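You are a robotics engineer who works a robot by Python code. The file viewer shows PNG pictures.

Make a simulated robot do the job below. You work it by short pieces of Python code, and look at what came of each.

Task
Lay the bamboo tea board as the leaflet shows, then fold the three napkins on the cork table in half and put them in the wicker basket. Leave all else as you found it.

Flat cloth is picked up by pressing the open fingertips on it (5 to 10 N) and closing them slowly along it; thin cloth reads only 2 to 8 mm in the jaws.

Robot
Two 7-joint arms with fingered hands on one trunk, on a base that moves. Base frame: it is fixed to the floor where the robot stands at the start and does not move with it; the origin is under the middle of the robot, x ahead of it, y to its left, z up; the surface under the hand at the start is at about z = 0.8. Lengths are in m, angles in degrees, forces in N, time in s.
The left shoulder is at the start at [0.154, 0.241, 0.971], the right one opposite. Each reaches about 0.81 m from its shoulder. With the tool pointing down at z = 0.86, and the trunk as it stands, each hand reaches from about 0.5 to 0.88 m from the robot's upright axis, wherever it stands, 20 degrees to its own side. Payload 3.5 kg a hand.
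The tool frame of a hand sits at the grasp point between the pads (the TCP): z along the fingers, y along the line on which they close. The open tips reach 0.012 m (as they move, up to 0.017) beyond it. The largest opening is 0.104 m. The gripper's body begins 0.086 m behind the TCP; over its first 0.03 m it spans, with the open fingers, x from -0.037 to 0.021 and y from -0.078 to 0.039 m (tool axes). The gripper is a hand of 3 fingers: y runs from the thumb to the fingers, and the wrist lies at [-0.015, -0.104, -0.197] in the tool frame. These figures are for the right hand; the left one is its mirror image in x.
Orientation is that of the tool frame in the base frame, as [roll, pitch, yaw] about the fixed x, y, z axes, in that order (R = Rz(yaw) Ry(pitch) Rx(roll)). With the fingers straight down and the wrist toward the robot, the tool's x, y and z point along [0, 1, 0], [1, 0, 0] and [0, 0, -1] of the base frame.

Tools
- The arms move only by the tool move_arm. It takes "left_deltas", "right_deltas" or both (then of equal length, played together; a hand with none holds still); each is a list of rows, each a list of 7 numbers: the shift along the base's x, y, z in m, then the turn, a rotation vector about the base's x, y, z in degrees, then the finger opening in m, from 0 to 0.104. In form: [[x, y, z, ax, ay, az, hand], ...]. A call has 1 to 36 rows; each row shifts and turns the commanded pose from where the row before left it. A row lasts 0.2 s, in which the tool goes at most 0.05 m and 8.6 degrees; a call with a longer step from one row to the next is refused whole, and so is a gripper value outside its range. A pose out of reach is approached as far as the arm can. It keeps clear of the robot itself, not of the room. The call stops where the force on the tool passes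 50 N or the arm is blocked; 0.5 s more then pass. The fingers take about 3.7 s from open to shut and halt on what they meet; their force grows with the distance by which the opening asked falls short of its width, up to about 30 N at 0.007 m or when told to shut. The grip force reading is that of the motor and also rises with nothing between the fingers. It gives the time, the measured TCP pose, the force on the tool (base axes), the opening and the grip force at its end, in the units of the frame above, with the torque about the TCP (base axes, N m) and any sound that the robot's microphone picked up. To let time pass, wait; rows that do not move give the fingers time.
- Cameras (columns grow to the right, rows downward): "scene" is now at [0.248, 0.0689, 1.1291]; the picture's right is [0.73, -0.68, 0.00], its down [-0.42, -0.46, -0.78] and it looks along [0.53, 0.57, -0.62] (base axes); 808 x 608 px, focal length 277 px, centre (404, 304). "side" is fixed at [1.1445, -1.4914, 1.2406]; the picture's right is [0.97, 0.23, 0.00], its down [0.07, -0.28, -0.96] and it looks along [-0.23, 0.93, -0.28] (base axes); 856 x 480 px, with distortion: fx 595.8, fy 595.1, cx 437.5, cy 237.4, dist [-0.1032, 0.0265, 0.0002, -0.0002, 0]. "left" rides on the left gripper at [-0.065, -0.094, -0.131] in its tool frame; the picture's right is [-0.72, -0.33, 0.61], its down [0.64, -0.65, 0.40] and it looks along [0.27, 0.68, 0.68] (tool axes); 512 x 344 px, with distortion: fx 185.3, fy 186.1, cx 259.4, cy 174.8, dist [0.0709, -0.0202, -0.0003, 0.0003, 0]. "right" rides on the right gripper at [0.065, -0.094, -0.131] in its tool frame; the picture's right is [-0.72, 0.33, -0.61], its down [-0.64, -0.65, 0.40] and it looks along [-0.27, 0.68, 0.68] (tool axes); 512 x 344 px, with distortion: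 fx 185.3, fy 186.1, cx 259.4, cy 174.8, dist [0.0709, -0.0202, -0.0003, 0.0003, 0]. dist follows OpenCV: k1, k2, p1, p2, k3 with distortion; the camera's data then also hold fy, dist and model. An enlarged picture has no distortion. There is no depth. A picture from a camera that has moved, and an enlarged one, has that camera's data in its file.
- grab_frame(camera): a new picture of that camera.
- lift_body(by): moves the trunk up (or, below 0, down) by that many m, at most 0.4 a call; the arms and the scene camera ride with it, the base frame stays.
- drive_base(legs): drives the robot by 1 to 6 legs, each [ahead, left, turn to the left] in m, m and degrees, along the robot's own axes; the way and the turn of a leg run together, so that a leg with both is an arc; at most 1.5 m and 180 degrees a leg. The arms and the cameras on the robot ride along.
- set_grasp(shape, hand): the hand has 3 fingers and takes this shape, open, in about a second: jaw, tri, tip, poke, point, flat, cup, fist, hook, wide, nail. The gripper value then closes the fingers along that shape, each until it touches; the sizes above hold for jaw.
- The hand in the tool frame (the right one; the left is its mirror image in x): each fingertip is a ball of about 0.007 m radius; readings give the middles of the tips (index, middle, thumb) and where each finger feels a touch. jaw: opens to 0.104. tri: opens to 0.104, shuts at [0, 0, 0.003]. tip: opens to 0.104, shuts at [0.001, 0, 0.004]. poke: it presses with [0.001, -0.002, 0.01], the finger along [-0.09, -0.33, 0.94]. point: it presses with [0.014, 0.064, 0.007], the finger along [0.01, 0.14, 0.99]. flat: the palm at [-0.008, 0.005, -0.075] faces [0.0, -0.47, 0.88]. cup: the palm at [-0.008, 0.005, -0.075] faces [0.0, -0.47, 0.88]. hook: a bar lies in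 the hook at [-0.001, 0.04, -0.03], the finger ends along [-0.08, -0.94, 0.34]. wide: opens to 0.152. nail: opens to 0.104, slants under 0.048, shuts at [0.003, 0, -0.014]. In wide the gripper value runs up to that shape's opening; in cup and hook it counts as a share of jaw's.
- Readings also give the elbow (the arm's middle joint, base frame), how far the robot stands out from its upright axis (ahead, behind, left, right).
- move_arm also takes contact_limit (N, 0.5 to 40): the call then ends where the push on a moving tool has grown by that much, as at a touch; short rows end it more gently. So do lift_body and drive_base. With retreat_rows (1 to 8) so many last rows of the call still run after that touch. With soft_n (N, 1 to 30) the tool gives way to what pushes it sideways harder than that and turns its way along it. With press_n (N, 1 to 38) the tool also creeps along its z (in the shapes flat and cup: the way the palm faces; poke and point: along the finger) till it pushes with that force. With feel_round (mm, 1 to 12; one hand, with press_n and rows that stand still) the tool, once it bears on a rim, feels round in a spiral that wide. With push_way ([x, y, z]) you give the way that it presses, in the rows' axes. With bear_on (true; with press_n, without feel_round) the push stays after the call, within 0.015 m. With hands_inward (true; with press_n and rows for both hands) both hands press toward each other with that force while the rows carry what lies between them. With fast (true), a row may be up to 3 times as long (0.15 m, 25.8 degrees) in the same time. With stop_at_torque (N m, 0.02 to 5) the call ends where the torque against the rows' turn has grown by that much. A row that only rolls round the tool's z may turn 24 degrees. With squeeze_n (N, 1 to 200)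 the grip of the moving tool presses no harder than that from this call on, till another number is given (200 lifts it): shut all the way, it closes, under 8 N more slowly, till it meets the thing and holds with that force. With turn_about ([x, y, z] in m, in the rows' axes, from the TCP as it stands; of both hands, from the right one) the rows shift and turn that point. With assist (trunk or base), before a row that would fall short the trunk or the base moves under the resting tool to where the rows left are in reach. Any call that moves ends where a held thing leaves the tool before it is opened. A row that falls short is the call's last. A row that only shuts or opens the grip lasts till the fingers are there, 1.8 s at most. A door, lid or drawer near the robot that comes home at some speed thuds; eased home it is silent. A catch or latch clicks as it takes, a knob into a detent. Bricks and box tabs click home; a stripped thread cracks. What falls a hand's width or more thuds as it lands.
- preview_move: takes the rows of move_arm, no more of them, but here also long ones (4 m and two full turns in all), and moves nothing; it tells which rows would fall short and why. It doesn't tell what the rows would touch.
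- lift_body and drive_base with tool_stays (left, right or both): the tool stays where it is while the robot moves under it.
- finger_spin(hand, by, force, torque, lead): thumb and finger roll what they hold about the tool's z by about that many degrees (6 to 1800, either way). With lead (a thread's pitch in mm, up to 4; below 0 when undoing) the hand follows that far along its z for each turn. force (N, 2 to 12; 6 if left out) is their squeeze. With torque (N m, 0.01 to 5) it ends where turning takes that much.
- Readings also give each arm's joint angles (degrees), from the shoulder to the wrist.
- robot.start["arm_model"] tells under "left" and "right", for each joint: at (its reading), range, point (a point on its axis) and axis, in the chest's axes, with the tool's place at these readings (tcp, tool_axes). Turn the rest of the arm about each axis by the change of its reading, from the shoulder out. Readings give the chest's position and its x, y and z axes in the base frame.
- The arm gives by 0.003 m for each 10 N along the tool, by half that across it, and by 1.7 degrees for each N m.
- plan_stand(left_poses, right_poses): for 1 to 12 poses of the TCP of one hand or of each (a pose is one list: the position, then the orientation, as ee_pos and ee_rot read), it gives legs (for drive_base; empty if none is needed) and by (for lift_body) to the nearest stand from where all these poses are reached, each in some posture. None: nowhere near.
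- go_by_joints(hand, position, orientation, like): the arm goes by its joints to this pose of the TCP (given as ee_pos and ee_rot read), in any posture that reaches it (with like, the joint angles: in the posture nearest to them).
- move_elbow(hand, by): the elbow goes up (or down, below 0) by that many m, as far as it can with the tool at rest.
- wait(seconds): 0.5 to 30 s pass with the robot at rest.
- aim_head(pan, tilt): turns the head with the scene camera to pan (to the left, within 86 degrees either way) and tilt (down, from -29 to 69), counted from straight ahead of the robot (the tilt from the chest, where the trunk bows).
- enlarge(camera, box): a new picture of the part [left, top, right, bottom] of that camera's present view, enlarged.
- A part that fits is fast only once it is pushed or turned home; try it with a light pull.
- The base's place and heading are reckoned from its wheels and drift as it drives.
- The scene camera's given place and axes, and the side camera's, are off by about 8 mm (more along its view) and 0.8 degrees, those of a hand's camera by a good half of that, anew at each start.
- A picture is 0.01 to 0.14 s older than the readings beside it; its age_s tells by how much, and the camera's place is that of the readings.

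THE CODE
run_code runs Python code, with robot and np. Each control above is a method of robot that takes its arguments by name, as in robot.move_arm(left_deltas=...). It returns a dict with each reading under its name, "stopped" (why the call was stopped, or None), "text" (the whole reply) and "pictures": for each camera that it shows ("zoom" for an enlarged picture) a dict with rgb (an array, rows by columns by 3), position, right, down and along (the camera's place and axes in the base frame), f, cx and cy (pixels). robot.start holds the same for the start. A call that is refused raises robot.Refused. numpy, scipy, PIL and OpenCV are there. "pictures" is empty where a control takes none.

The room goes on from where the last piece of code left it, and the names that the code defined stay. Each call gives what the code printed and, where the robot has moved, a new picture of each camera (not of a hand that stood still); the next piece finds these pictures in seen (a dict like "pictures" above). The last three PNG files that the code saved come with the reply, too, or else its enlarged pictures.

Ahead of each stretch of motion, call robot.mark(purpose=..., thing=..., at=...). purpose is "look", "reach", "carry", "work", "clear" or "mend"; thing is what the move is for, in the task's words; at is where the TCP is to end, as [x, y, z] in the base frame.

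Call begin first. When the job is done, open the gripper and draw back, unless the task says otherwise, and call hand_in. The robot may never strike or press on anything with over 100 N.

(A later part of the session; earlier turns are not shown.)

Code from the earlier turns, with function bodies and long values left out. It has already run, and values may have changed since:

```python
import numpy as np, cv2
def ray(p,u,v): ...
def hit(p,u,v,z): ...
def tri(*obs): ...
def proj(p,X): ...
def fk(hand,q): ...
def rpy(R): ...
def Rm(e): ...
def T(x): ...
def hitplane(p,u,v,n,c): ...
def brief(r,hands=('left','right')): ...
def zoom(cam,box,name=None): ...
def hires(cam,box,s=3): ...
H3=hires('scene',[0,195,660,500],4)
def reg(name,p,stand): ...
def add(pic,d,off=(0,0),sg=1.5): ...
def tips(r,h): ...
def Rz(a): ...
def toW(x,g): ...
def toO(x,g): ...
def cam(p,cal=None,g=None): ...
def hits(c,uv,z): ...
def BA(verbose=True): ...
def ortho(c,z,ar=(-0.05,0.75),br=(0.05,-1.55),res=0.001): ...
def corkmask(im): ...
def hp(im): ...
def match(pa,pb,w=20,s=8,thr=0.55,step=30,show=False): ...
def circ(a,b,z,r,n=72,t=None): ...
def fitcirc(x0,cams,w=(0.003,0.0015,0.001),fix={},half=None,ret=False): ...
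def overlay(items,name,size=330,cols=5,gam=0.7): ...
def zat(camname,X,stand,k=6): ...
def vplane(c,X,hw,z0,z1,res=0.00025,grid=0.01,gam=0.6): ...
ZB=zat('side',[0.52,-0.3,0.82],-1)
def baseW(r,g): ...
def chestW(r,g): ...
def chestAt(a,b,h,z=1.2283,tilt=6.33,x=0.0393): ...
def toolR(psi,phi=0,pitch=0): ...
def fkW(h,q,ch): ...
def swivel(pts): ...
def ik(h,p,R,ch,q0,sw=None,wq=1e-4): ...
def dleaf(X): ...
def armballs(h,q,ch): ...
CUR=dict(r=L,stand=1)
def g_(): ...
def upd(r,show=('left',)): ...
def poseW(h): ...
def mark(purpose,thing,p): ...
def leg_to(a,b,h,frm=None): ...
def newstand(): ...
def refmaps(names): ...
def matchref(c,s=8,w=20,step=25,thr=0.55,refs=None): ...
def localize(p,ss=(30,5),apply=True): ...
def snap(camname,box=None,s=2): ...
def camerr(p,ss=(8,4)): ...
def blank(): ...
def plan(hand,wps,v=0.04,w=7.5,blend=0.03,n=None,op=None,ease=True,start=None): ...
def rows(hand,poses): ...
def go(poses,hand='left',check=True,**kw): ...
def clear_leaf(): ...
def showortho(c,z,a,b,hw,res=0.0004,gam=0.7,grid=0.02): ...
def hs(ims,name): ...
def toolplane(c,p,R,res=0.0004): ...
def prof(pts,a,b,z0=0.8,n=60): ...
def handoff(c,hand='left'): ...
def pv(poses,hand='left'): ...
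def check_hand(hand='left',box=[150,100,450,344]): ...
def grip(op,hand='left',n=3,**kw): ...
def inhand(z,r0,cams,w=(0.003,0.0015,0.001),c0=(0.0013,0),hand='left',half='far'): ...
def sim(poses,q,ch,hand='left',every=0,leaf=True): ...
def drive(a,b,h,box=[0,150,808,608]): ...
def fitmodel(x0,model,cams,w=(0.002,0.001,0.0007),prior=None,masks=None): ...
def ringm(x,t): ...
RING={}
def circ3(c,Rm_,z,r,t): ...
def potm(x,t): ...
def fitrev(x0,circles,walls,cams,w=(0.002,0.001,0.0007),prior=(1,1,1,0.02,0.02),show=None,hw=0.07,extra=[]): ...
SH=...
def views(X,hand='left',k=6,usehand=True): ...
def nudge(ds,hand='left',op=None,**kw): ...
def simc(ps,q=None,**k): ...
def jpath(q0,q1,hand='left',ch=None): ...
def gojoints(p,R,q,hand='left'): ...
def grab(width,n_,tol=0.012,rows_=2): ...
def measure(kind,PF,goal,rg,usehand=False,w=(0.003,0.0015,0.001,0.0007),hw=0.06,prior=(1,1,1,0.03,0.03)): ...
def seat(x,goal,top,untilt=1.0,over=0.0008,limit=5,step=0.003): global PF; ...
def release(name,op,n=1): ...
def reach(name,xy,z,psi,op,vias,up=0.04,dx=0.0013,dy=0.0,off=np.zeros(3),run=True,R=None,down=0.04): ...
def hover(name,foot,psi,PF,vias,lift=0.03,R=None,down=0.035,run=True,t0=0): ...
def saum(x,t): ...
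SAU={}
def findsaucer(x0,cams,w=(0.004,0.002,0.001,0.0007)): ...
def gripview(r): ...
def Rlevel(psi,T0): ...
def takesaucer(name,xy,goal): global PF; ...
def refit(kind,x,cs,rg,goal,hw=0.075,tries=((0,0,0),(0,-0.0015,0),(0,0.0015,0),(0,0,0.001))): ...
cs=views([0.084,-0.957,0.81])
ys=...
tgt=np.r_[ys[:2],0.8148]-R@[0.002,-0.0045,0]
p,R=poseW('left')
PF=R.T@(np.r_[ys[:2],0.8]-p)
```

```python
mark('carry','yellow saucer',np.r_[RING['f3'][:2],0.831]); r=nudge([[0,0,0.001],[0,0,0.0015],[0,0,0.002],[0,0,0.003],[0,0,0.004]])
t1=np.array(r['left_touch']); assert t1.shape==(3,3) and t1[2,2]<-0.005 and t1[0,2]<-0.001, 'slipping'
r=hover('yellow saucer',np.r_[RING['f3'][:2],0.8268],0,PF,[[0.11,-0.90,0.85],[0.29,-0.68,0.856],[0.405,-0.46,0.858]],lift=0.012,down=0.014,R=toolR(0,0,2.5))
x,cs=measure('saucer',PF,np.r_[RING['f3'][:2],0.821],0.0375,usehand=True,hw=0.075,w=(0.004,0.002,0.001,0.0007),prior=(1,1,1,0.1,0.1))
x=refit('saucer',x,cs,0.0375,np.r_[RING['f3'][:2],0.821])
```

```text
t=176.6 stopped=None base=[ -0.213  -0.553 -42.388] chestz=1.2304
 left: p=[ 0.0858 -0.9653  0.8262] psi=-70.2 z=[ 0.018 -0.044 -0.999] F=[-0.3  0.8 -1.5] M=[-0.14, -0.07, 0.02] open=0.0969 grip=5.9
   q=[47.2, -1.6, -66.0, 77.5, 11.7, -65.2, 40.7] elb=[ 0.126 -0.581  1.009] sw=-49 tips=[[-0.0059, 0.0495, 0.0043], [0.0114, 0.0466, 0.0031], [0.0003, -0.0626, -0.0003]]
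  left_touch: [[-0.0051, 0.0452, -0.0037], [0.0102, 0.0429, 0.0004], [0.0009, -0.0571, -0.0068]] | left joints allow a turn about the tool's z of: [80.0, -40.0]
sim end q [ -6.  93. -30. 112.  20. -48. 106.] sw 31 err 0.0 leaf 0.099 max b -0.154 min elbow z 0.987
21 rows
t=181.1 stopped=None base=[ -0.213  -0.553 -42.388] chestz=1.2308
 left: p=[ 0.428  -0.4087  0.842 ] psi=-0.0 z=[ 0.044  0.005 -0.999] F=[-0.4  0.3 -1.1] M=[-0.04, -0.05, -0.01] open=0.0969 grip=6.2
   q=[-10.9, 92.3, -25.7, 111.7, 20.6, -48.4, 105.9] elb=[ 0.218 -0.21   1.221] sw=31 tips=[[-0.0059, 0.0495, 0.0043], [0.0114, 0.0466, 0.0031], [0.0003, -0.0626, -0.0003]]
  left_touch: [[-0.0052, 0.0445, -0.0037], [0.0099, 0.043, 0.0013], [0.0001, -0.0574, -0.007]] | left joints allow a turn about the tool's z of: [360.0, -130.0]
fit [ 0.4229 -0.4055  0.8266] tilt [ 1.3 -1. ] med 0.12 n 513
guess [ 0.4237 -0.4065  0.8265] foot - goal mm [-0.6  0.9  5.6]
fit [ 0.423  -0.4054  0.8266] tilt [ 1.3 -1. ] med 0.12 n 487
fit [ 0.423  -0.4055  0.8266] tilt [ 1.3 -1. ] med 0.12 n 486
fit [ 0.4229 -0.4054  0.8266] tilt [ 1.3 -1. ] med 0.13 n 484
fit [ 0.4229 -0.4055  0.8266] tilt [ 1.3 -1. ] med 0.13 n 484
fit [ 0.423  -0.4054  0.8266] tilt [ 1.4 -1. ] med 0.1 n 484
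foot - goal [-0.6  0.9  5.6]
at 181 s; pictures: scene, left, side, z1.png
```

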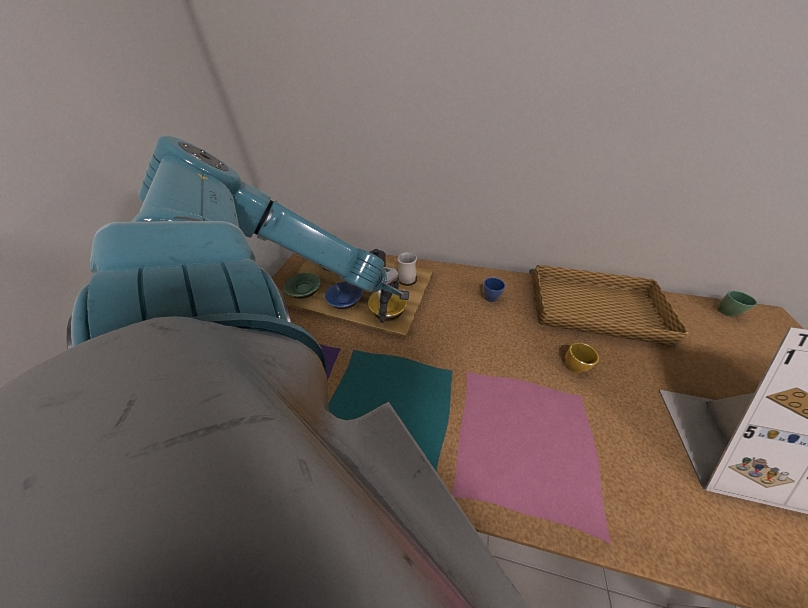

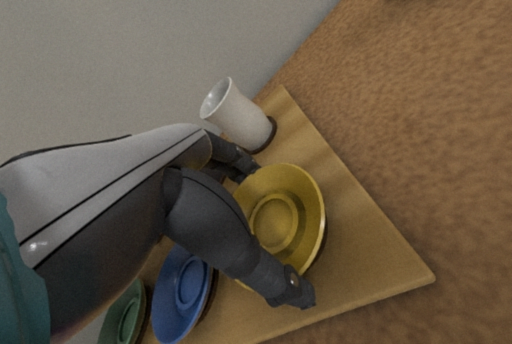

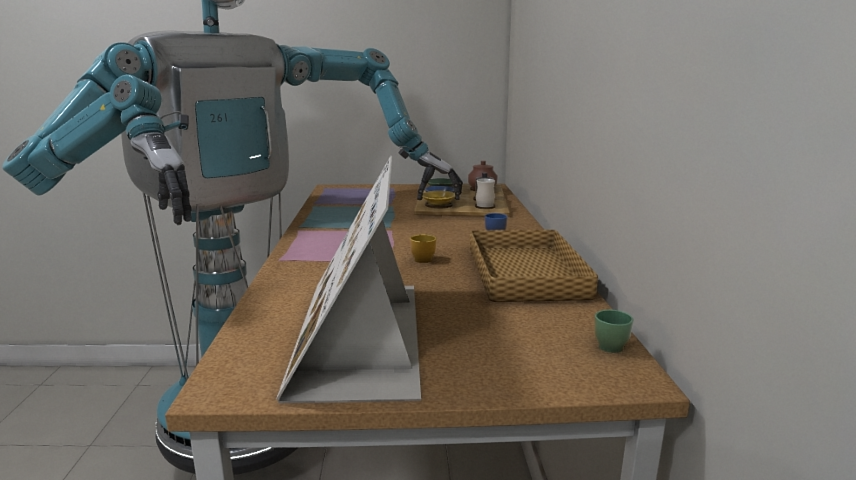

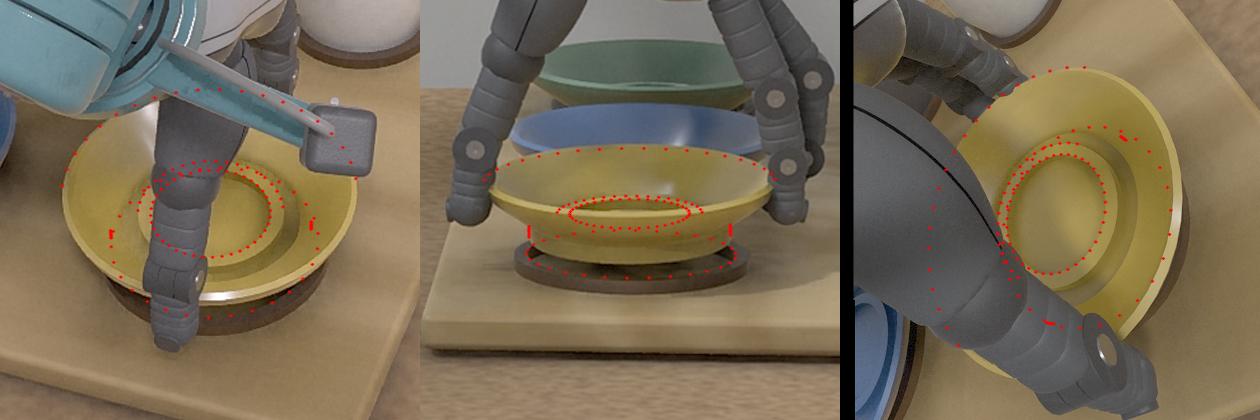

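```python
r=seat(x,np.r_[RING['f3'][:2],0.816],0.821,untilt=0.7,limit=4,over=0.0013)
x,cs=measure('saucer',PF,np.r_[RING['f3'][:2],0.821],0.0375,usehand=True,hw=0.075,w=(0.002,0.001,0.0007),prior=(1,1,1,0.1,0.1))
SH['cup']=([(0.0268,0.052,'all'),(0.020,0,'near')],[(0.028,0.021,0.0295,0.052),(0.02,0.0,0.02,0.004),(0.0205,0.006,0.0275,0.019)])
c6=cam(snap('scene',[460,260,620,390],6))
YC=fitrev([0.3558,-0.8802,0.8,0,0],*SH['cup'],[c6,cam(zat('side',[0.356,-0.88,0.83],-1)),cam(H3)],prior=(1,1,1e-4,1e-4,1e-4),show='z2.png',hw=0.05)
BC=fitrev([0.5537,-0.6856,0.8,0,0],*SH['cup'],[c6,cam(ZB),cam(H3)],prior=(1,1,1e-4,1e-4,1e-4))
```

```text
t=182.4 stopped=None base=[ -0.213  -0.553 -42.388] chestz=1.2308
 left: p=[ 0.4291 -0.4094  0.8315] psi=0.2 z=[ 0.035 -0.019 -0.999] F=[-0.4  0.8  0.5] M=[-0.12, 0.07, -0.04] open=0.0969 grip=6.6
   q=[-10.9, 90.2, -25.8, 109.6, 19.8, -46.4, 105.3] elb=[ 0.215 -0.208  1.21 ] sw=30 tips=[[-0.0059, 0.0495, 0.0043], [0.0114, 0.0466, 0.0031], [0.0003, -0.0626, -0.0003]]
  left_touch: [[-0.0045, 0.046, -0.004], [0.0104, 0.0435, 0.0019], [-0.0001, -0.0561, -0.0065]] | left joints allow a turn about the tool's z of: [360.0, -130.0]
fit [ 0.4239 -0.4062  0.8161] tilt [ 0.1 -0.3] med 0.15 n 501
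guess [ 0.4239 -0.4064  0.816 ] foot - goal mm [ 0.4  0.1 -4.9]
fit [ 0.3573 -0.8813  0.8   ] tilt [-0. -0.] med 0.11 n 759
fit [ 0.5537 -0.6856  0.8   ] tilt [-0. -0.] med 0.08 n 693
at 182 s; pictures: scene, left, side, z1.png, z2.png
```

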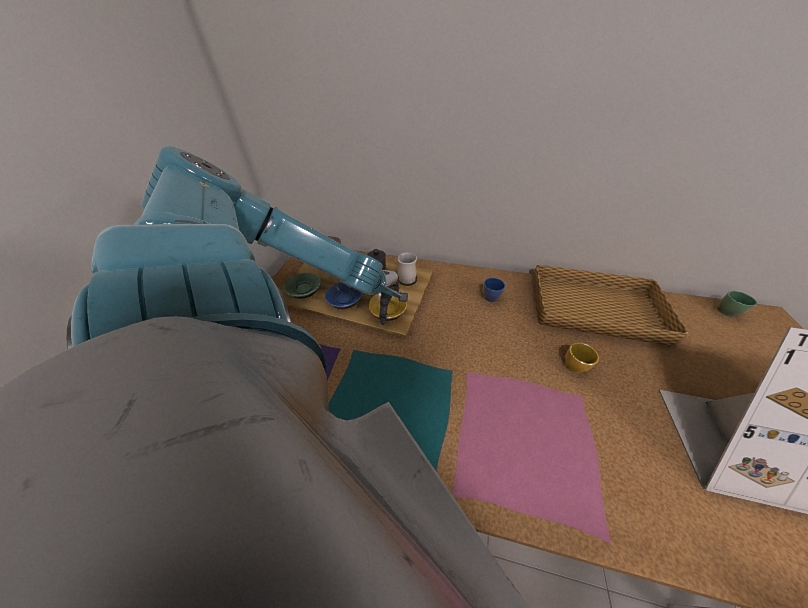

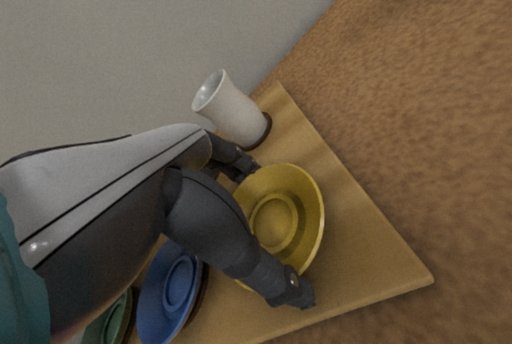

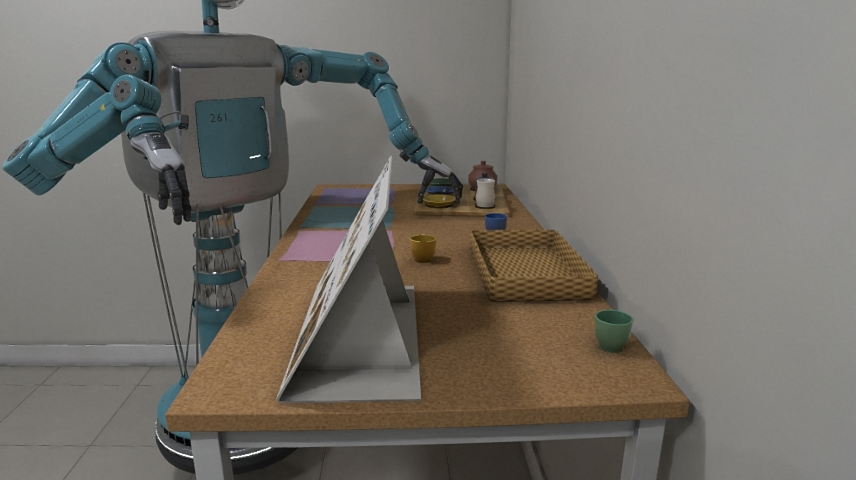

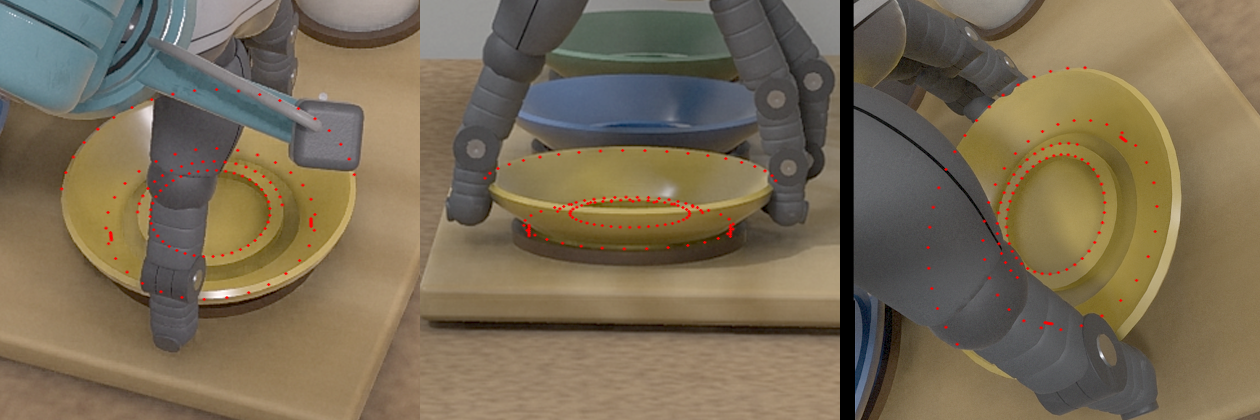

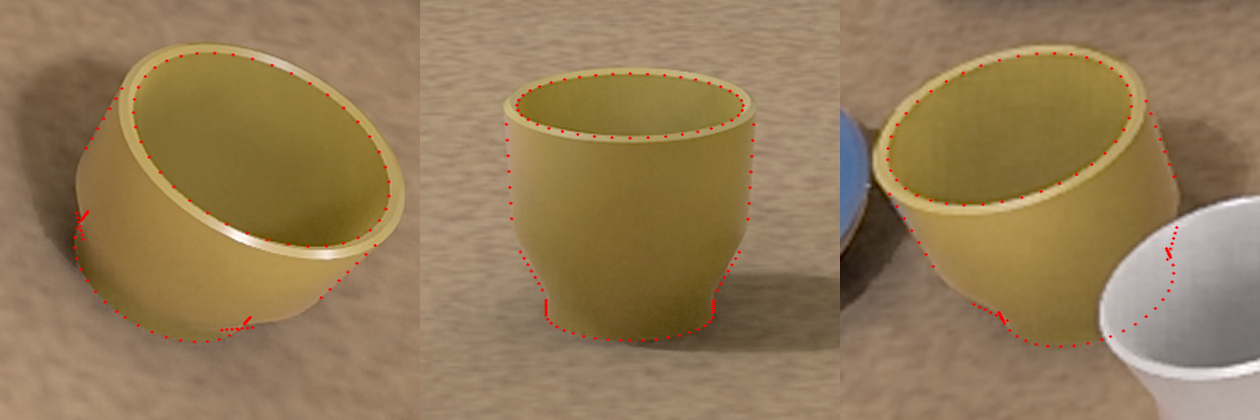

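```python
r=release('yellow saucer',0.126)
p,R0=poseW('left'); ch=chestW(CUR['r'],g_())
for psi in(-25,-10):
    R=toolR(psi); tgt=np.r_[BC[:2],0.843]
    ps=plan('left',[(p+[0,0,0.035],R0),([0.44,-0.50,0.885],toolR(-8)),(tgt+[-0.005,0.01,0.05],R)],v=[0.02,0.04,0.04]); q=simc(ps,every=3)
    ps2=plan('left',[(tgt,R)],start=ps[-1]); q=simc(ps2,q)
    ps3=plan('left',[(tgt+[0,0,0.05],R),([0.44,-0.52,0.91],None),([0.437,-0.30,0.90],toolR(5)),([0.437,-0.272,0.865],None)],start=ps2[-1]); q=simc(ps3,q)
blank()
```

```text
t=184.0 stopped=None base=[ -0.213  -0.553 -42.388] chestz=1.2308
 left: p=[ 0.429  -0.4093  0.8304] psi=0.2 z=[ 0.035 -0.019 -0.999] F=[ 0.   0.5 -0.1] M=[-0.08, 0.01, -0.04] open=0.126 grip=0.0
   q=[-10.8, 89.9, -25.8, 109.5, 19.8, -46.4, 105.1] elb=[ 0.214 -0.208  1.208] sw=30 tips=[[-0.0071, 0.0692, -0.0034], [0.0106, 0.0704, -0.0012], [0.0001, -0.0717, -0.0055]]
  left joints allow a turn about the tool's z of: [360.0, -130.0]
    [ 0.43 -0.41  0.83] [-11.  91. -26. 110.  20. -46. 106.] 30 [ 0.22 -0.21  1.21]
    [ 0.43 -0.45  0.87] [ -4.  89. -21. 113.  30. -53.  92.] 20 [ 0.22 -0.21  1.21]
    [ 0.47 -0.55  0.89] [ 27.  64. -29. 101.  34. -67.  58.] -15 [ 0.23 -0.27  1.1 ]
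    [ 0.53 -0.65  0.89] [ 49.  46. -36.  75.  35. -64.  36.] -31 [ 0.26 -0.38  1.08]
sim end q [ 55.  40. -38.  63.  36. -61.  29.] sw -35 err 0.0 leaf 0.36 max b -0.153 min elbow z 1.08
sim end q [ 56.  34. -39.  51.  34. -52.  26.] sw -36 err 0.0 leaf 0.36 max b -0.362 min elbow z 1.076
sim end q [ 25. 107. -74. 104.  21. -25. 113.] sw 52 err 0.0 leaf 0.357 max b -0.134 min elbow z 1.078
    [ 0.43 -0.41  0.83] [-11.  91. -26. 110.  20. -46. 106.] 30 [ 0.22 -0.21  1.21]
    [ 0.43 -0.45  0.87] [ -4.  89. -21. 113.  30. -53.  92.] 20 [ 0.22 -0.21  1.21]
    [ 0.47 -0.55  0.89] [ 28.  62. -29. 101.  32. -71.  62.] -17 [ 0.23 -0.28  1.1 ]
    [ 0.53 -0.65  0.89] [ 50.  43. -37.  75.  27. -71.  50.] -33 [ 0.26 -0.39  1.08]
sim end q [ 56.  37. -38.  63.  25. -68.  46.] sw -36 err 0.0 leaf 0.338 max b -0.153 min elbow z 1.074
sim end q [ 56.  31. -40.  51.  23. -59.  46.] sw -37 err 0.0 leaf 0.338 max b -0.362 min elbow z 1.074
sim end q [ 21. 107. -71. 104.  19. -24. 116.] sw 53 err 0.0 leaf 0.335 max b -0.138 min elbow z 1.075
at 184 s; pictures: scene, left, side, z0.png
```

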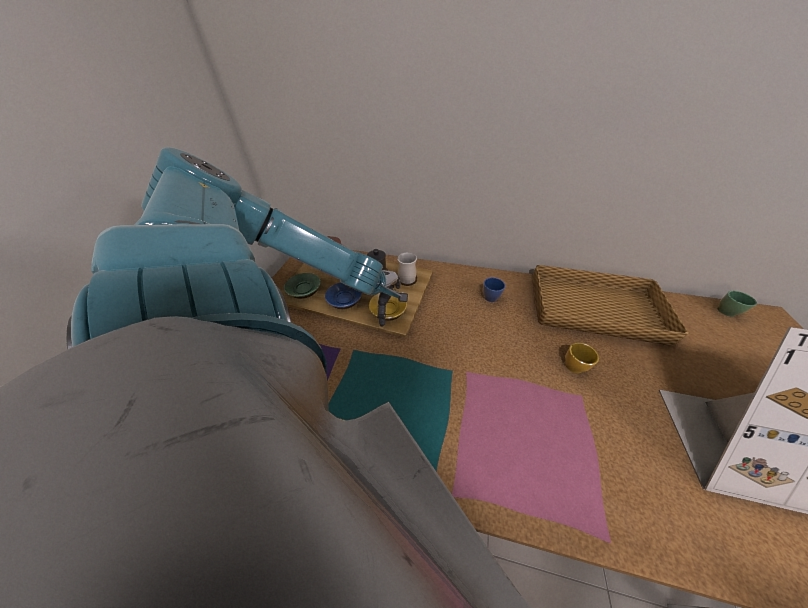

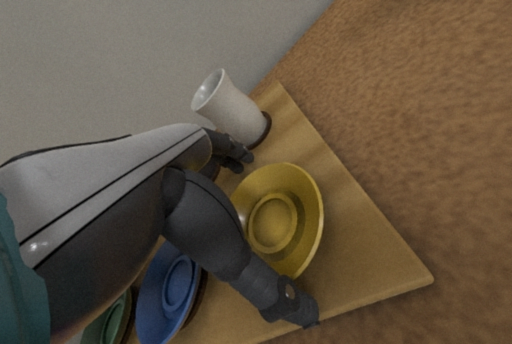

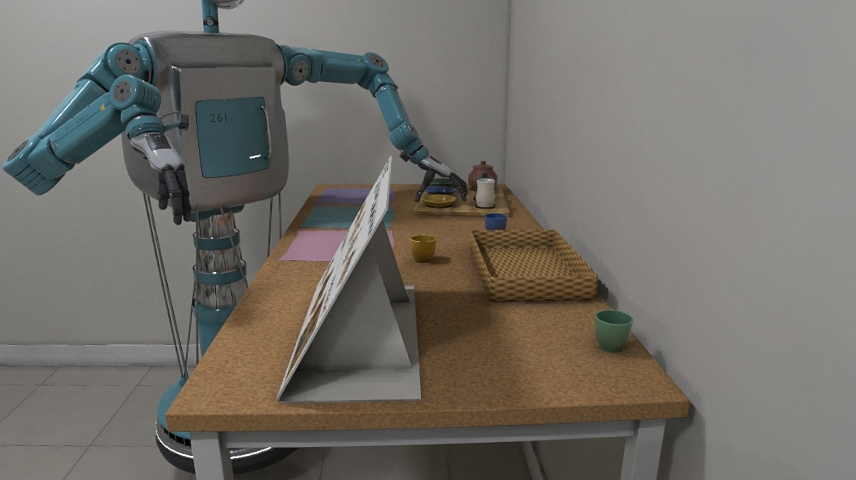

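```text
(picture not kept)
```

```python
p,R0=poseW('left'); R=toolR(-22); tgt=np.r_[BC[:2],0.843]-R@[0.0015,-0.0015,0]; mark('reach','blue cup',tgt)
ps=plan('left',[(p+[-0.002,0,0.035],R0,0.126),([0.425,-0.50,0.885],toolR(-8),0.10),(tgt+[-0.004,0.008,0.05],R,0.084),(tgt+[0,0,0.03],R,0.084),(tgt,R,0.082)],v=[0.018,0.036,0.036,0.02,0.014]); simc(ps); r=go(ps)
cH=check_hand(box=[200,100,460,340]); tp=toW(tips(CUR['r'],'left'),g_()); p,R=poseW('left')
overlay([(cH,p,0.07,[tp,circ(*BC[:2],0.852,0.0295,40)]),(cam(zat('side',p,-1)),p,0.07,[tp])],'z1.png',size=400,gam=0.6)
cy=[cam(zat('scene',[0.43,-0.33,0.83],CUR['stand'],5)),cam(zat('side',[0.43,-0.33,0.83],-1))]
```

```text
sim end q [ 56.  33. -39.  51.  32. -53.  30.] sw -36 err 0.0 leaf 0.351 max b -0.153 min elbow z 1.075
t=187.9 stopped=None base=[ -0.213  -0.553 -42.388] chestz=1.2305
 left: p=[ 0.5543 -0.6876  0.8431] psi=-22.2 z=[ 0.003  0.003 -1.   ] F=[-0.3  1.  -0.4] M=[-0.15, -0.11, -0.05] open=0.082 grip=0.1
   q=[54.7, 31.9, -35.2, 51.1, 29.0, -54.4, 28.5] elb=[ 0.252 -0.453  1.07 ] sw=-40 tips=[[-0.0064, 0.048, 0.0042], [0.0117, 0.0483, 0.0036], [-0.0001, -0.0498, 0.0032]]
  left joints allow a turn about the tool's z of: [30.0, -50.0]
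camerr n 54 med 0.13 span [0.19 0.11] dpos mm [-0.6 -0.1  0.2] drot [0.17 0.02 0.04]
true-told mm [-0.6  0.3  0.2]
at 188 s; pictures: scene, left, side, z1.png
```

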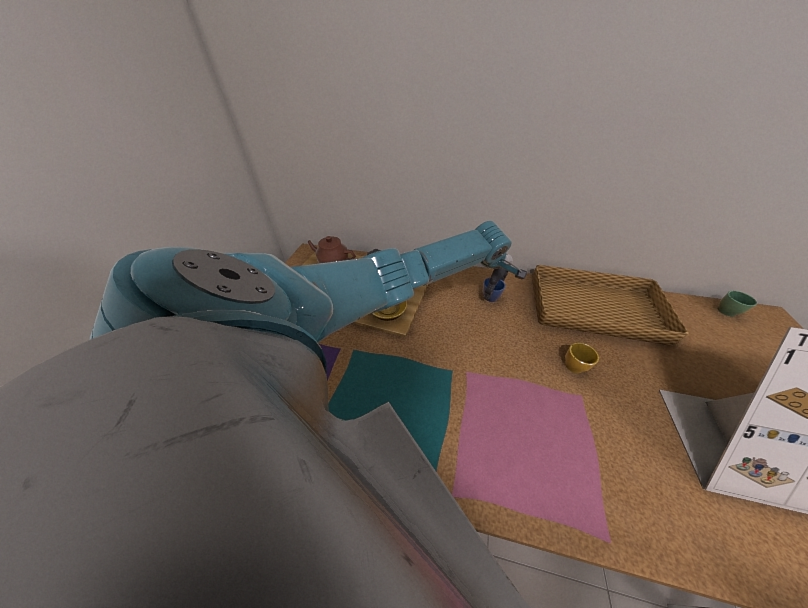

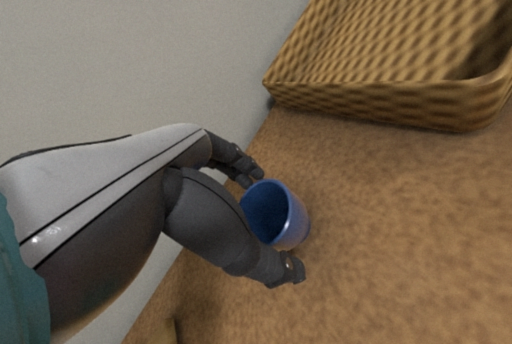

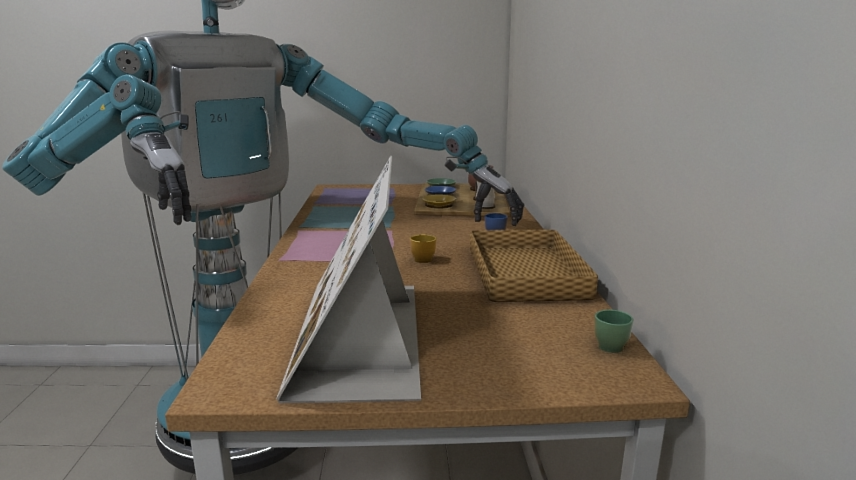

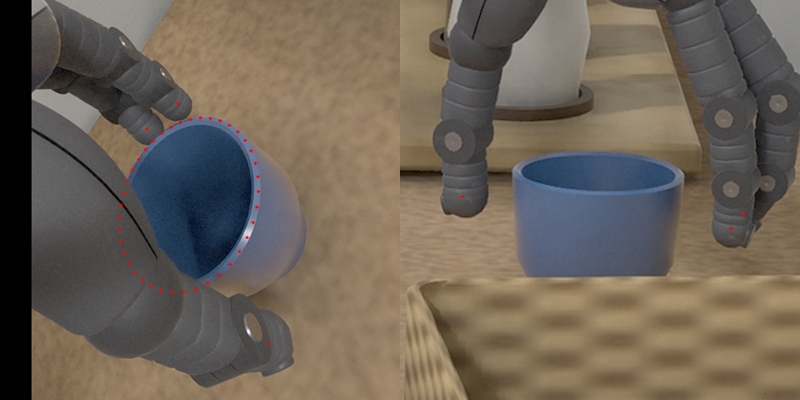

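```python
r=grab(0.056,9,tol=0.013); p,R=poseW('left'); PF=R.T@(np.r_[BC[:2],0.8]-p); print(PF)
r=hover('blue cup',np.r_[RING['f2'][:2],0.832],10,PF,[[0.52,-0.64,0.895],[0.435,-0.52,0.908],[0.435,-0.31,0.908]],lift=0.03,down=0.022)
def well(k,cs): 
    return fitrev([*RING[k][:2],0.8165,0,0],[(0.0521,0.0205,'far'),(0.0214,0.009,'near'),(0.026,0.009,'near'),(0.049,0.0205,'near')][:3],[],cs,w=(0.0015,0.001,0.0007),prior=(0.002,0.002,3e-4,1e-3,1e-3),show='z2.png',hw=0.07)
x,cs=measure('cup',PF,np.r_[RING['f2'][:2],0.825],0.0214,usehand=True,hw=0.06); wb=well('f2',cs); print('well - ring',(wb[:2]-RING['f2'][:2])*1000)
```

```text
t=190.2 stopped=None base=[ -0.213  -0.553 -42.388] chestz=1.2305
 left: p=[ 0.5544 -0.6874  0.843 ] psi=-22.1 z=[ 0.003  0.003 -1.   ] F=[ 0.   0.5 -0.6] M=[-0.11, -0.05, -0.03] open=0.0518 grip=9.2
   q=[54.6, 31.9, -35.2, 51.1, 29.0, -54.4, 28.6] elb=[ 0.252 -0.453  1.07 ] sw=-40 tips=[[-0.0051, 0.0333, 0.0041], [0.0106, 0.033, 0.003], [0.0002, -0.0336, 0.0035]]
  left_touch: [[-0.0056, 0.028, 0.0037], [0.01, 0.0269, 0.0036], [0.001, -0.0297, 0.0028]] | left joints allow a turn about the tool's z of: [30.0, -50.0]
[ 0.0013 -0.0014  0.043 ]
sim end q [-39.  50.  44. 106.  36. -62.  46.] sw -16 err 0.0 leaf 0.352 max b -0.104 min elbow z 1.067
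17 rows
t=194.1 stopped=None base=[ -0.213  -0.553 -42.388] chestz=1.2307
 left: p=[ 0.4381 -0.273   0.8751] psi=10.0 z=[-0.006  0.004 -1.   ] F=[-0.6  0.3 -0.6] M=[-0.03, -0.08, -0.01] open=0.0512 grip=8.8
   q=[10.4, 109.7, -61.7, 105.5, 22.8, -27.2, 120.4] elb=[ 0.199 -0.206  1.307] sw=56 tips=[[-0.0061, 0.0321, 0.0042], [0.0101, 0.0324, 0.0031], [0.0002, -0.0336, 0.0035]]
  left_touch: [[-0.0054, 0.028, 0.004], [0.01, 0.0266, 0.0033], [0.0008, -0.0289, 0.0018]] | left joints allow a turn about the tool's z of: [130.0, -170.0]
fit [ 0.4388 -0.2724  0.8329] tilt [-0.3 -0.5] med 0.21 n 567
guess [ 0.4363 -0.2717  0.8321] foot - goal mm [ 2.1 -0.4  7.9]
fit [ 0.4365 -0.2726  0.8159] tilt [0. 0.] med 0.18 n 336
well - ring [-0.2245 -0.5411]
at 194 s; pictures: scene, left, side, z1.png, z2.png
```

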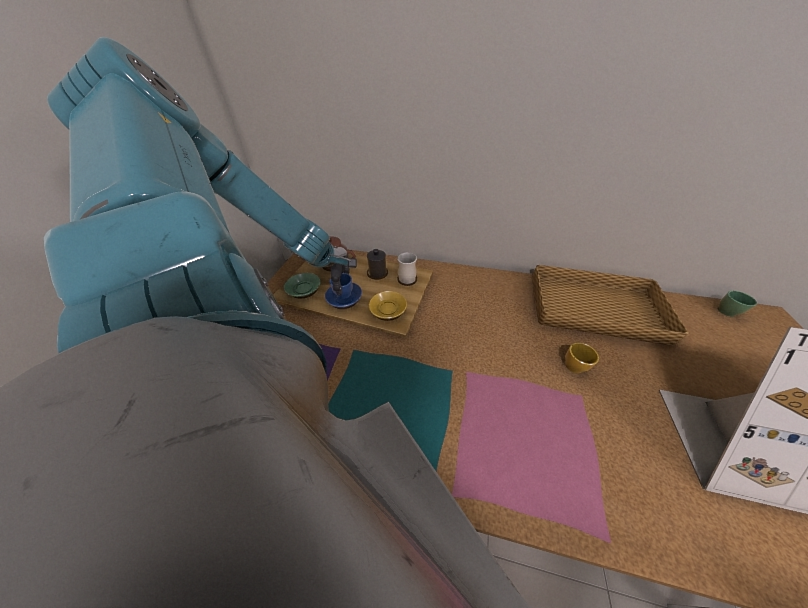

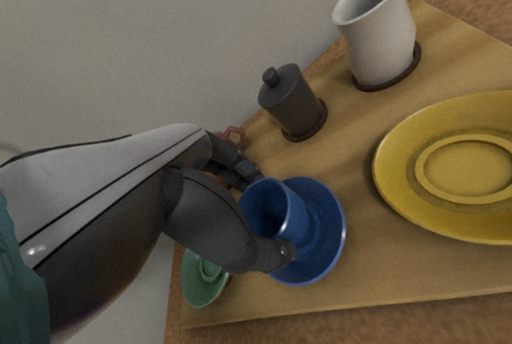

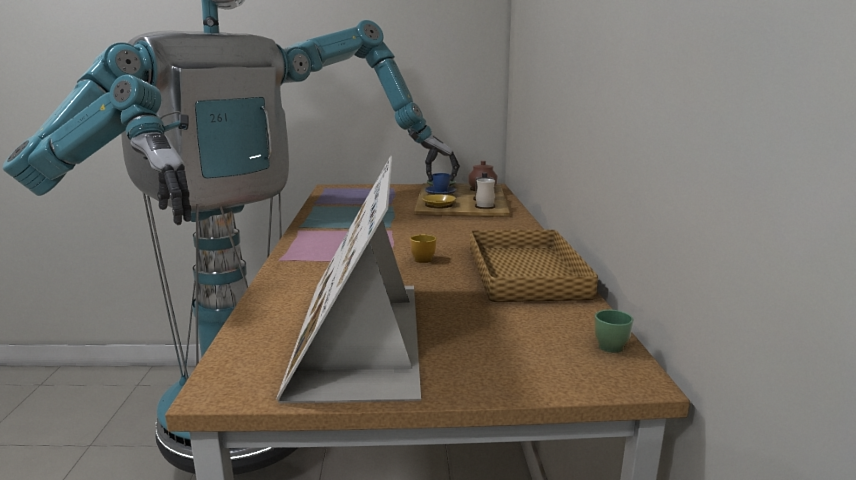

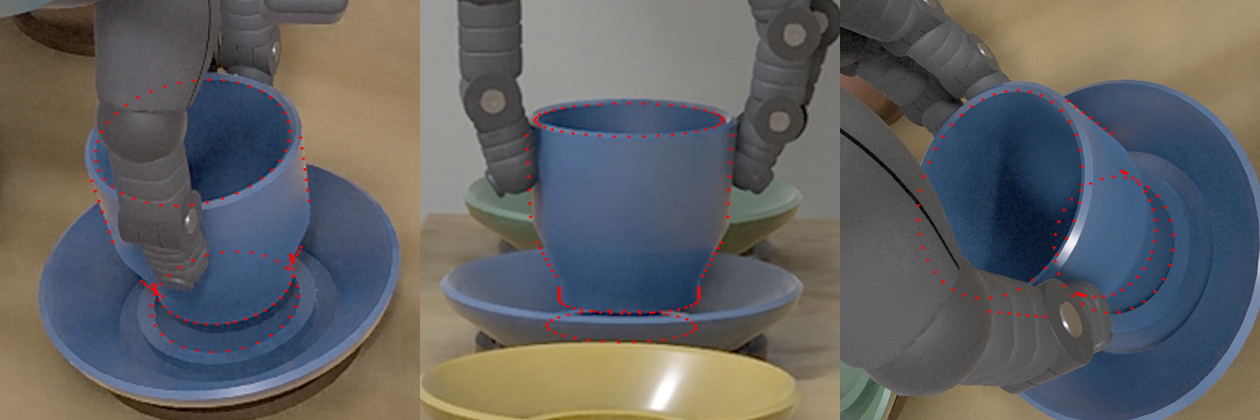

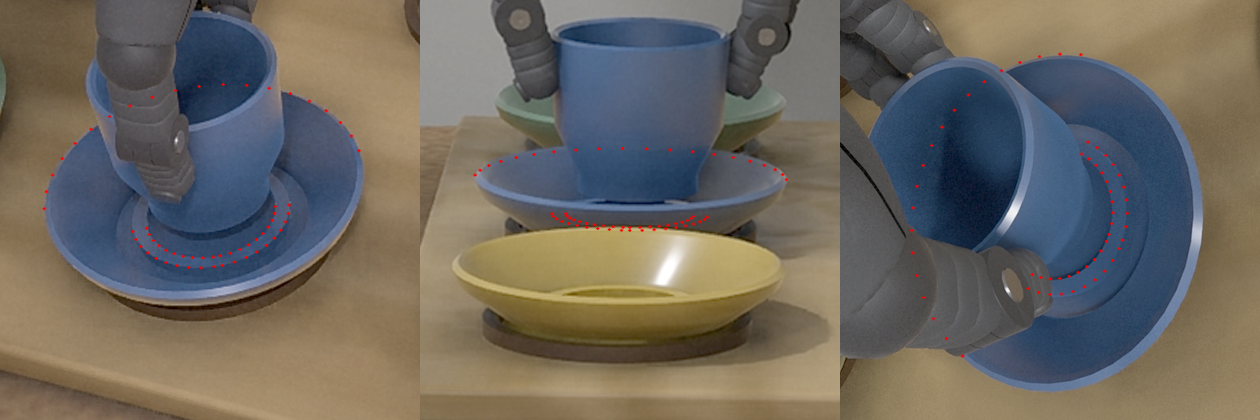

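```python
r=seat(x,np.r_[wb[:2],0.821],0.825,untilt=0.5,limit=3.5,over=0.001,step=0.0022)
x,cs=measure('cup',PF,np.r_[wb[:2],0.825],0.0214,usehand=True,hw=0.06,w=(0.002,0.001,0.0007))
```

```text
t=195.8 stopped=None base=[ -0.213  -0.553 -42.388] chestz=1.2307
 left: p=[ 0.4364 -0.2738  0.863 ] psi=10.0 z=[-0.006  0.004 -1.   ] F=[-0.4  0.3  1.5] M=[-0.06, -0.02, -0.01] open=0.0512 grip=8.8
   q=[11.0, 107.6, -62.6, 104.6, 20.9, -28.1, 121.1] elb=[ 0.201 -0.203  1.296] sw=56 tips=[[-0.0061, 0.0321, 0.0042], [0.0101, 0.0324, 0.0031], [0.0004, -0.035, 0.0027]]
  left_touch: [[-0.0052, 0.0269, 0.0029], [0.0098, 0.0271, 0.0032], [0.0017, -0.0295, 0.0021]] | left joints allow a turn about the tool's z of: [130.0, -160.0]
fit [ 0.4365 -0.2722  0.822 ] tilt [ 0.6 -0.5] med 0.2 n 505
guess [ 0.4372 -0.2732  0.8208] foot - goal mm [ 0.   0.4 -3. ]
at 196 s; pictures: scene, left, side, z1.png
```

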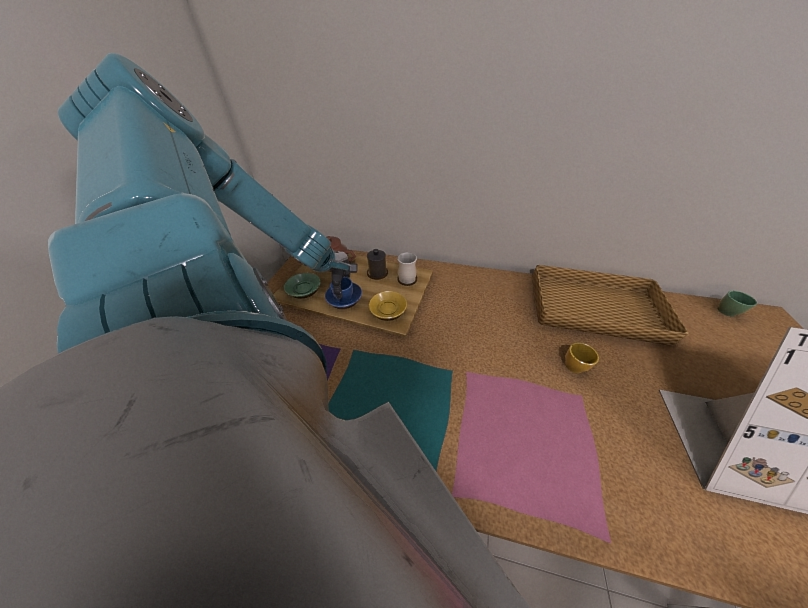

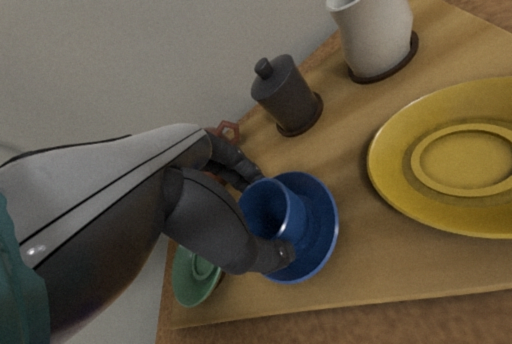

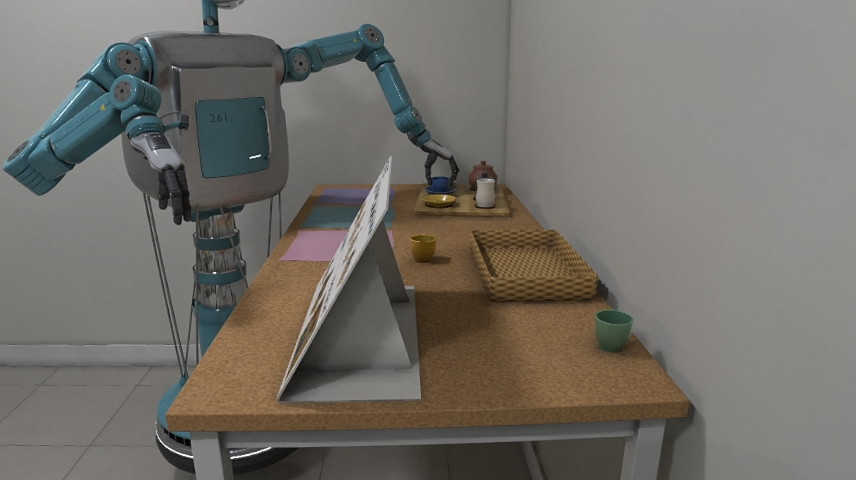

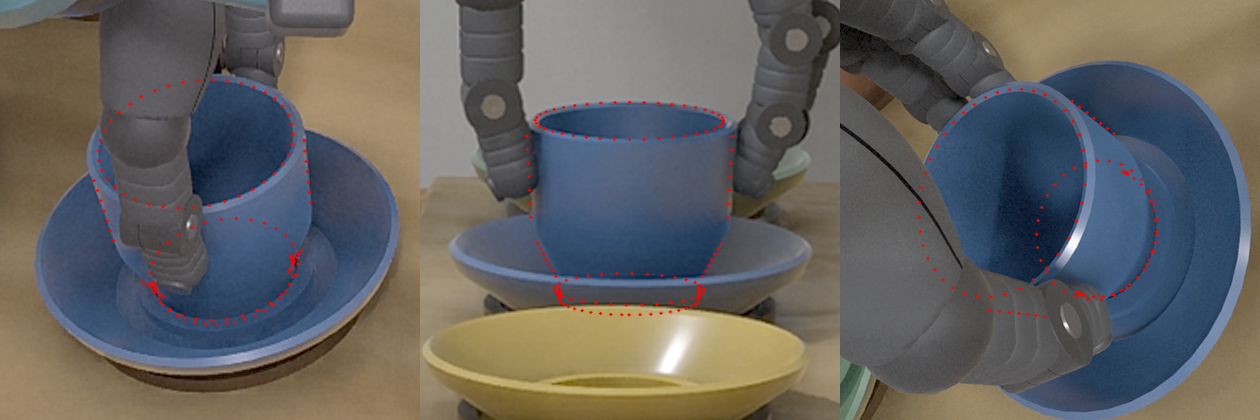

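```python
r=release('blue cup',0.078)
r=reach('yellow cup',YC,0.843,-45,0.082,[[0.425,-0.36,0.90],[0.365,-0.84,0.89]],up=0.035,dx=0.0015,dy=-0.0015,down=0.035)
cH=check_hand(box=[200,100,460,340]); tp=toW(tips(CUR['r'],'left'),g_()); p,R=poseW('left')
overlay([(cH,p,0.07,[tp,circ(*YC[:2],0.852,0.0295,40)]),(cam(zat('side',p,-1)),p,0.07,[tp])],'z1.png',size=400,gam=0.6)
```

```text
t=197.2 stopped=None base=[ -0.213  -0.553 -42.388] chestz=1.2307
 left: p=[ 0.4361 -0.2739  0.8621] psi=10.0 z=[-0.006  0.004 -1.   ] F=[-0.1  0.2  0.3] M=[-0.06, 0.02, -0.01] open=0.0776 grip=0.0
   q=[11.1, 107.4, -62.6, 104.6, 20.8, -28.1, 121.2] elb=[ 0.201 -0.203  1.295] sw=56 tips=[[-0.0061, 0.0456, 0.0039], [0.0106, 0.0462, 0.0045], [0.0, -0.0467, 0.0027]]
  left joints allow a turn about the tool's z of: [130.0, -160.0]
sim end q [ 57.  16. -54.  65.  25. -61.  38.] sw -39 err 0.0 leaf 0.161 max b -0.149 min elbow z 1.053
21 rows
t=201.7 stopped=None base=[ -0.213  -0.553 -42.388] chestz=1.2301
 left: p=[ 0.3573 -0.8837  0.8427] psi=-45.1 z=[-0.002  0.005 -1.   ] F=[-0.5  0.  -0.1] M=[0.0, -0.05, 0.04] open=0.0815 grip=0.1
   q=[54.3, 14.3, -47.8, 64.9, 21.7, -62.6, 34.5] elb=[ 0.206 -0.535  1.043] sw=-45 tips=[[-0.0063, 0.0471, 0.0042], [0.0114, 0.0485, 0.0038], [0.0001, -0.0494, 0.003]]
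  left joints allow a turn about the tool's z of: [60.0, -60.0]
camerr n 38 med 0.15 span [0.16 0.16] dpos mm [-0.1  0.9 -0. ] drot [ 0.04 -0.    0.02]
true-told mm [-0.1  1.  -0. ]
at 202 s; pictures: scene, left, side, z1.png
```

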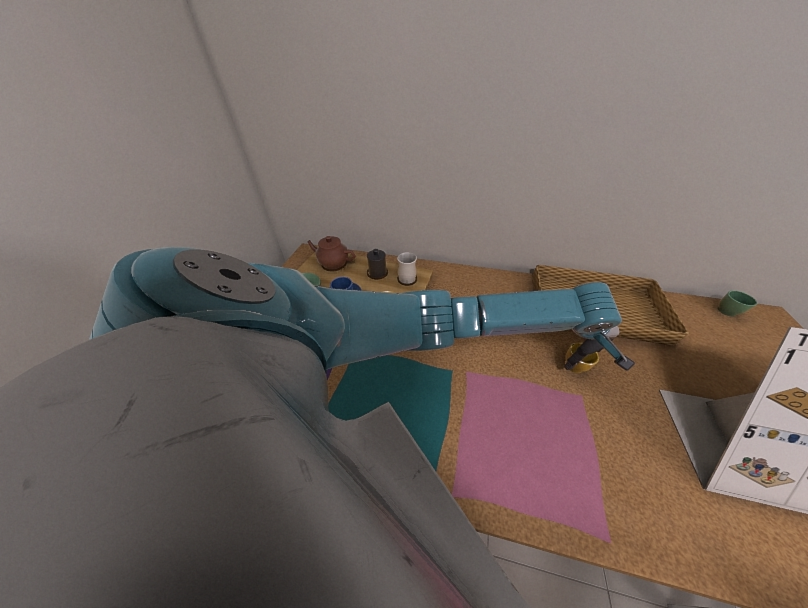

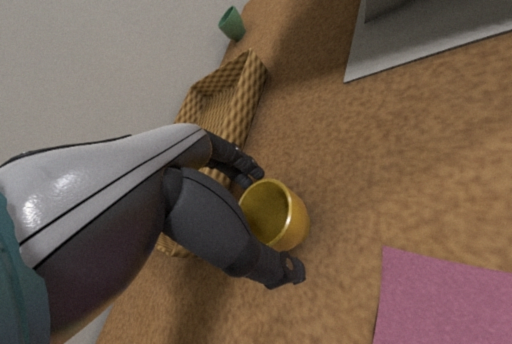

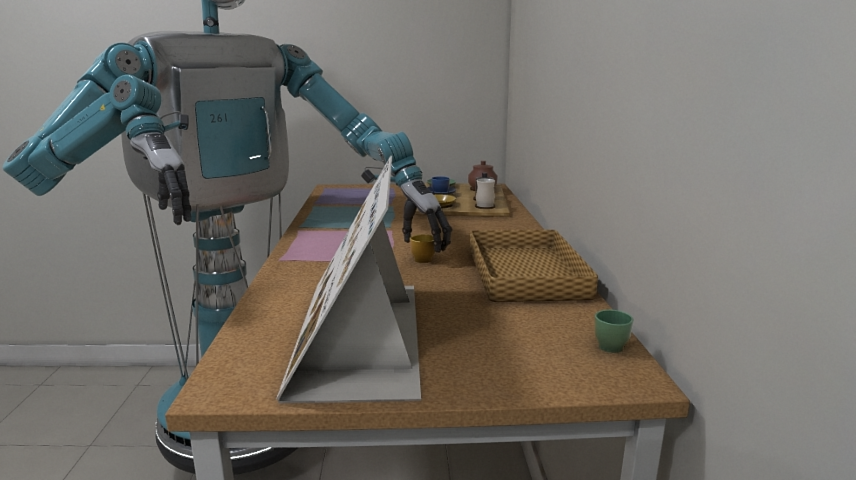

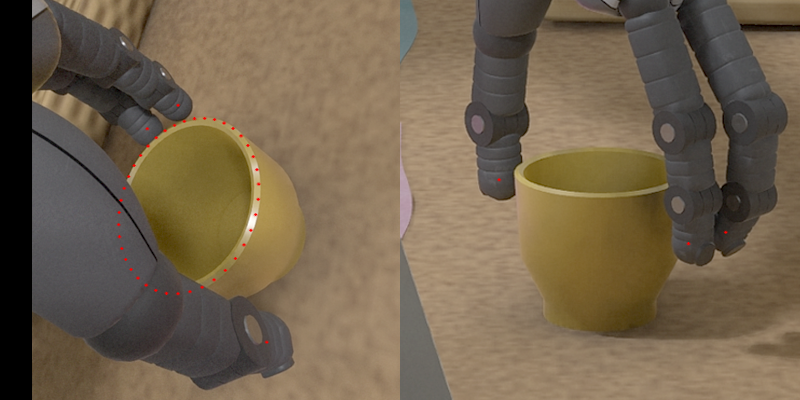

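```python
r=grab(0.056,9,tol=0.013); p,R=poseW('left'); PF=np.array([0.0015,0.0,0.0425])
r=hover('yellow cup',np.r_[RING['f3'][:2],0.832],-10,PF,[[0.365,-0.82,0.895],[0.418,-0.45,0.906]],lift=0.03,down=0.022)
x,cs=measure('cup',PF,np.r_[RING['f3'][:2],0.825],0.0214,usehand=True,hw=0.06); wy=well('f3',cs); print('well - ring',(wy[:2]-RING['f3'][:2])*1000)
```

```text
t=203.9 stopped=None base=[ -0.213  -0.553 -42.388] chestz=1.2301
 left: p=[ 0.3573 -0.8834  0.8424] psi=-45.1 z=[-0.005  0.005 -1.   ] F=[-0.6  0.2  0.1] M=[-0.02, -0.06, 0.03] open=0.0515 grip=8.1
   q=[54.3, 14.3, -47.8, 64.9, 21.7, -62.6, 34.5] elb=[ 0.206 -0.534  1.043] sw=-45 tips=[[-0.0054, 0.033, 0.004], [0.011, 0.0328, 0.0042], [-0.0001, -0.0343, 0.0033]]
  left_touch: [[-0.0061, 0.0286, 0.0029], [0.0092, 0.0286, 0.0032], [0.0003, -0.0273, 0.0021]] | left joints allow a turn about the tool's z of: [60.0, -60.0]
sim end q [-33.  61.  26. 114.  36. -59.  51.] sw -10 err 0.0 leaf 0.161 max b -0.118 min elbow z 1.037
18 rows
t=207.8 stopped=None base=[ -0.213  -0.554 -42.388] chestz=1.2311
 left: p=[ 0.424  -0.407   0.8747] psi=-9.8 z=[ 0.002  0.001 -1.   ] F=[-0.2  0.6 -1. ] M=[-0.11, -0.05, -0.03] open=0.0507 grip=9.2
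   q=[-0.9, 103.0, -38.3, 113.8, 24.5, -35.3, 102.6] elb=[ 0.217 -0.216  1.276] sw=41 tips=[[-0.0054, 0.033, 0.004], [0.011, 0.0328, 0.0042], [-0.0001, -0.0343, 0.0033]]
  left_touch: [[-0.0046, 0.0279, 0.0041], [0.0092, 0.028, 0.0042], [-0.0014, -0.0279, 0.0029]] | left joints allow a turn about the tool's z of: [120.0, -130.0]
fit [ 0.426  -0.4058  0.8325] tilt [ 1.3 -1.4] med 0.19 n 605
guess [ 0.4243 -0.4055  0.8322] foot - goal mm [2.5 0.6 7.5]
fit [ 0.424  -0.4064  0.8162] tilt [0. 0.] med 0.11 n 367
well - ring [ 0.4372 -0.0197]
at 208 s; pictures: scene, left, side, z1.png, z2.png
```

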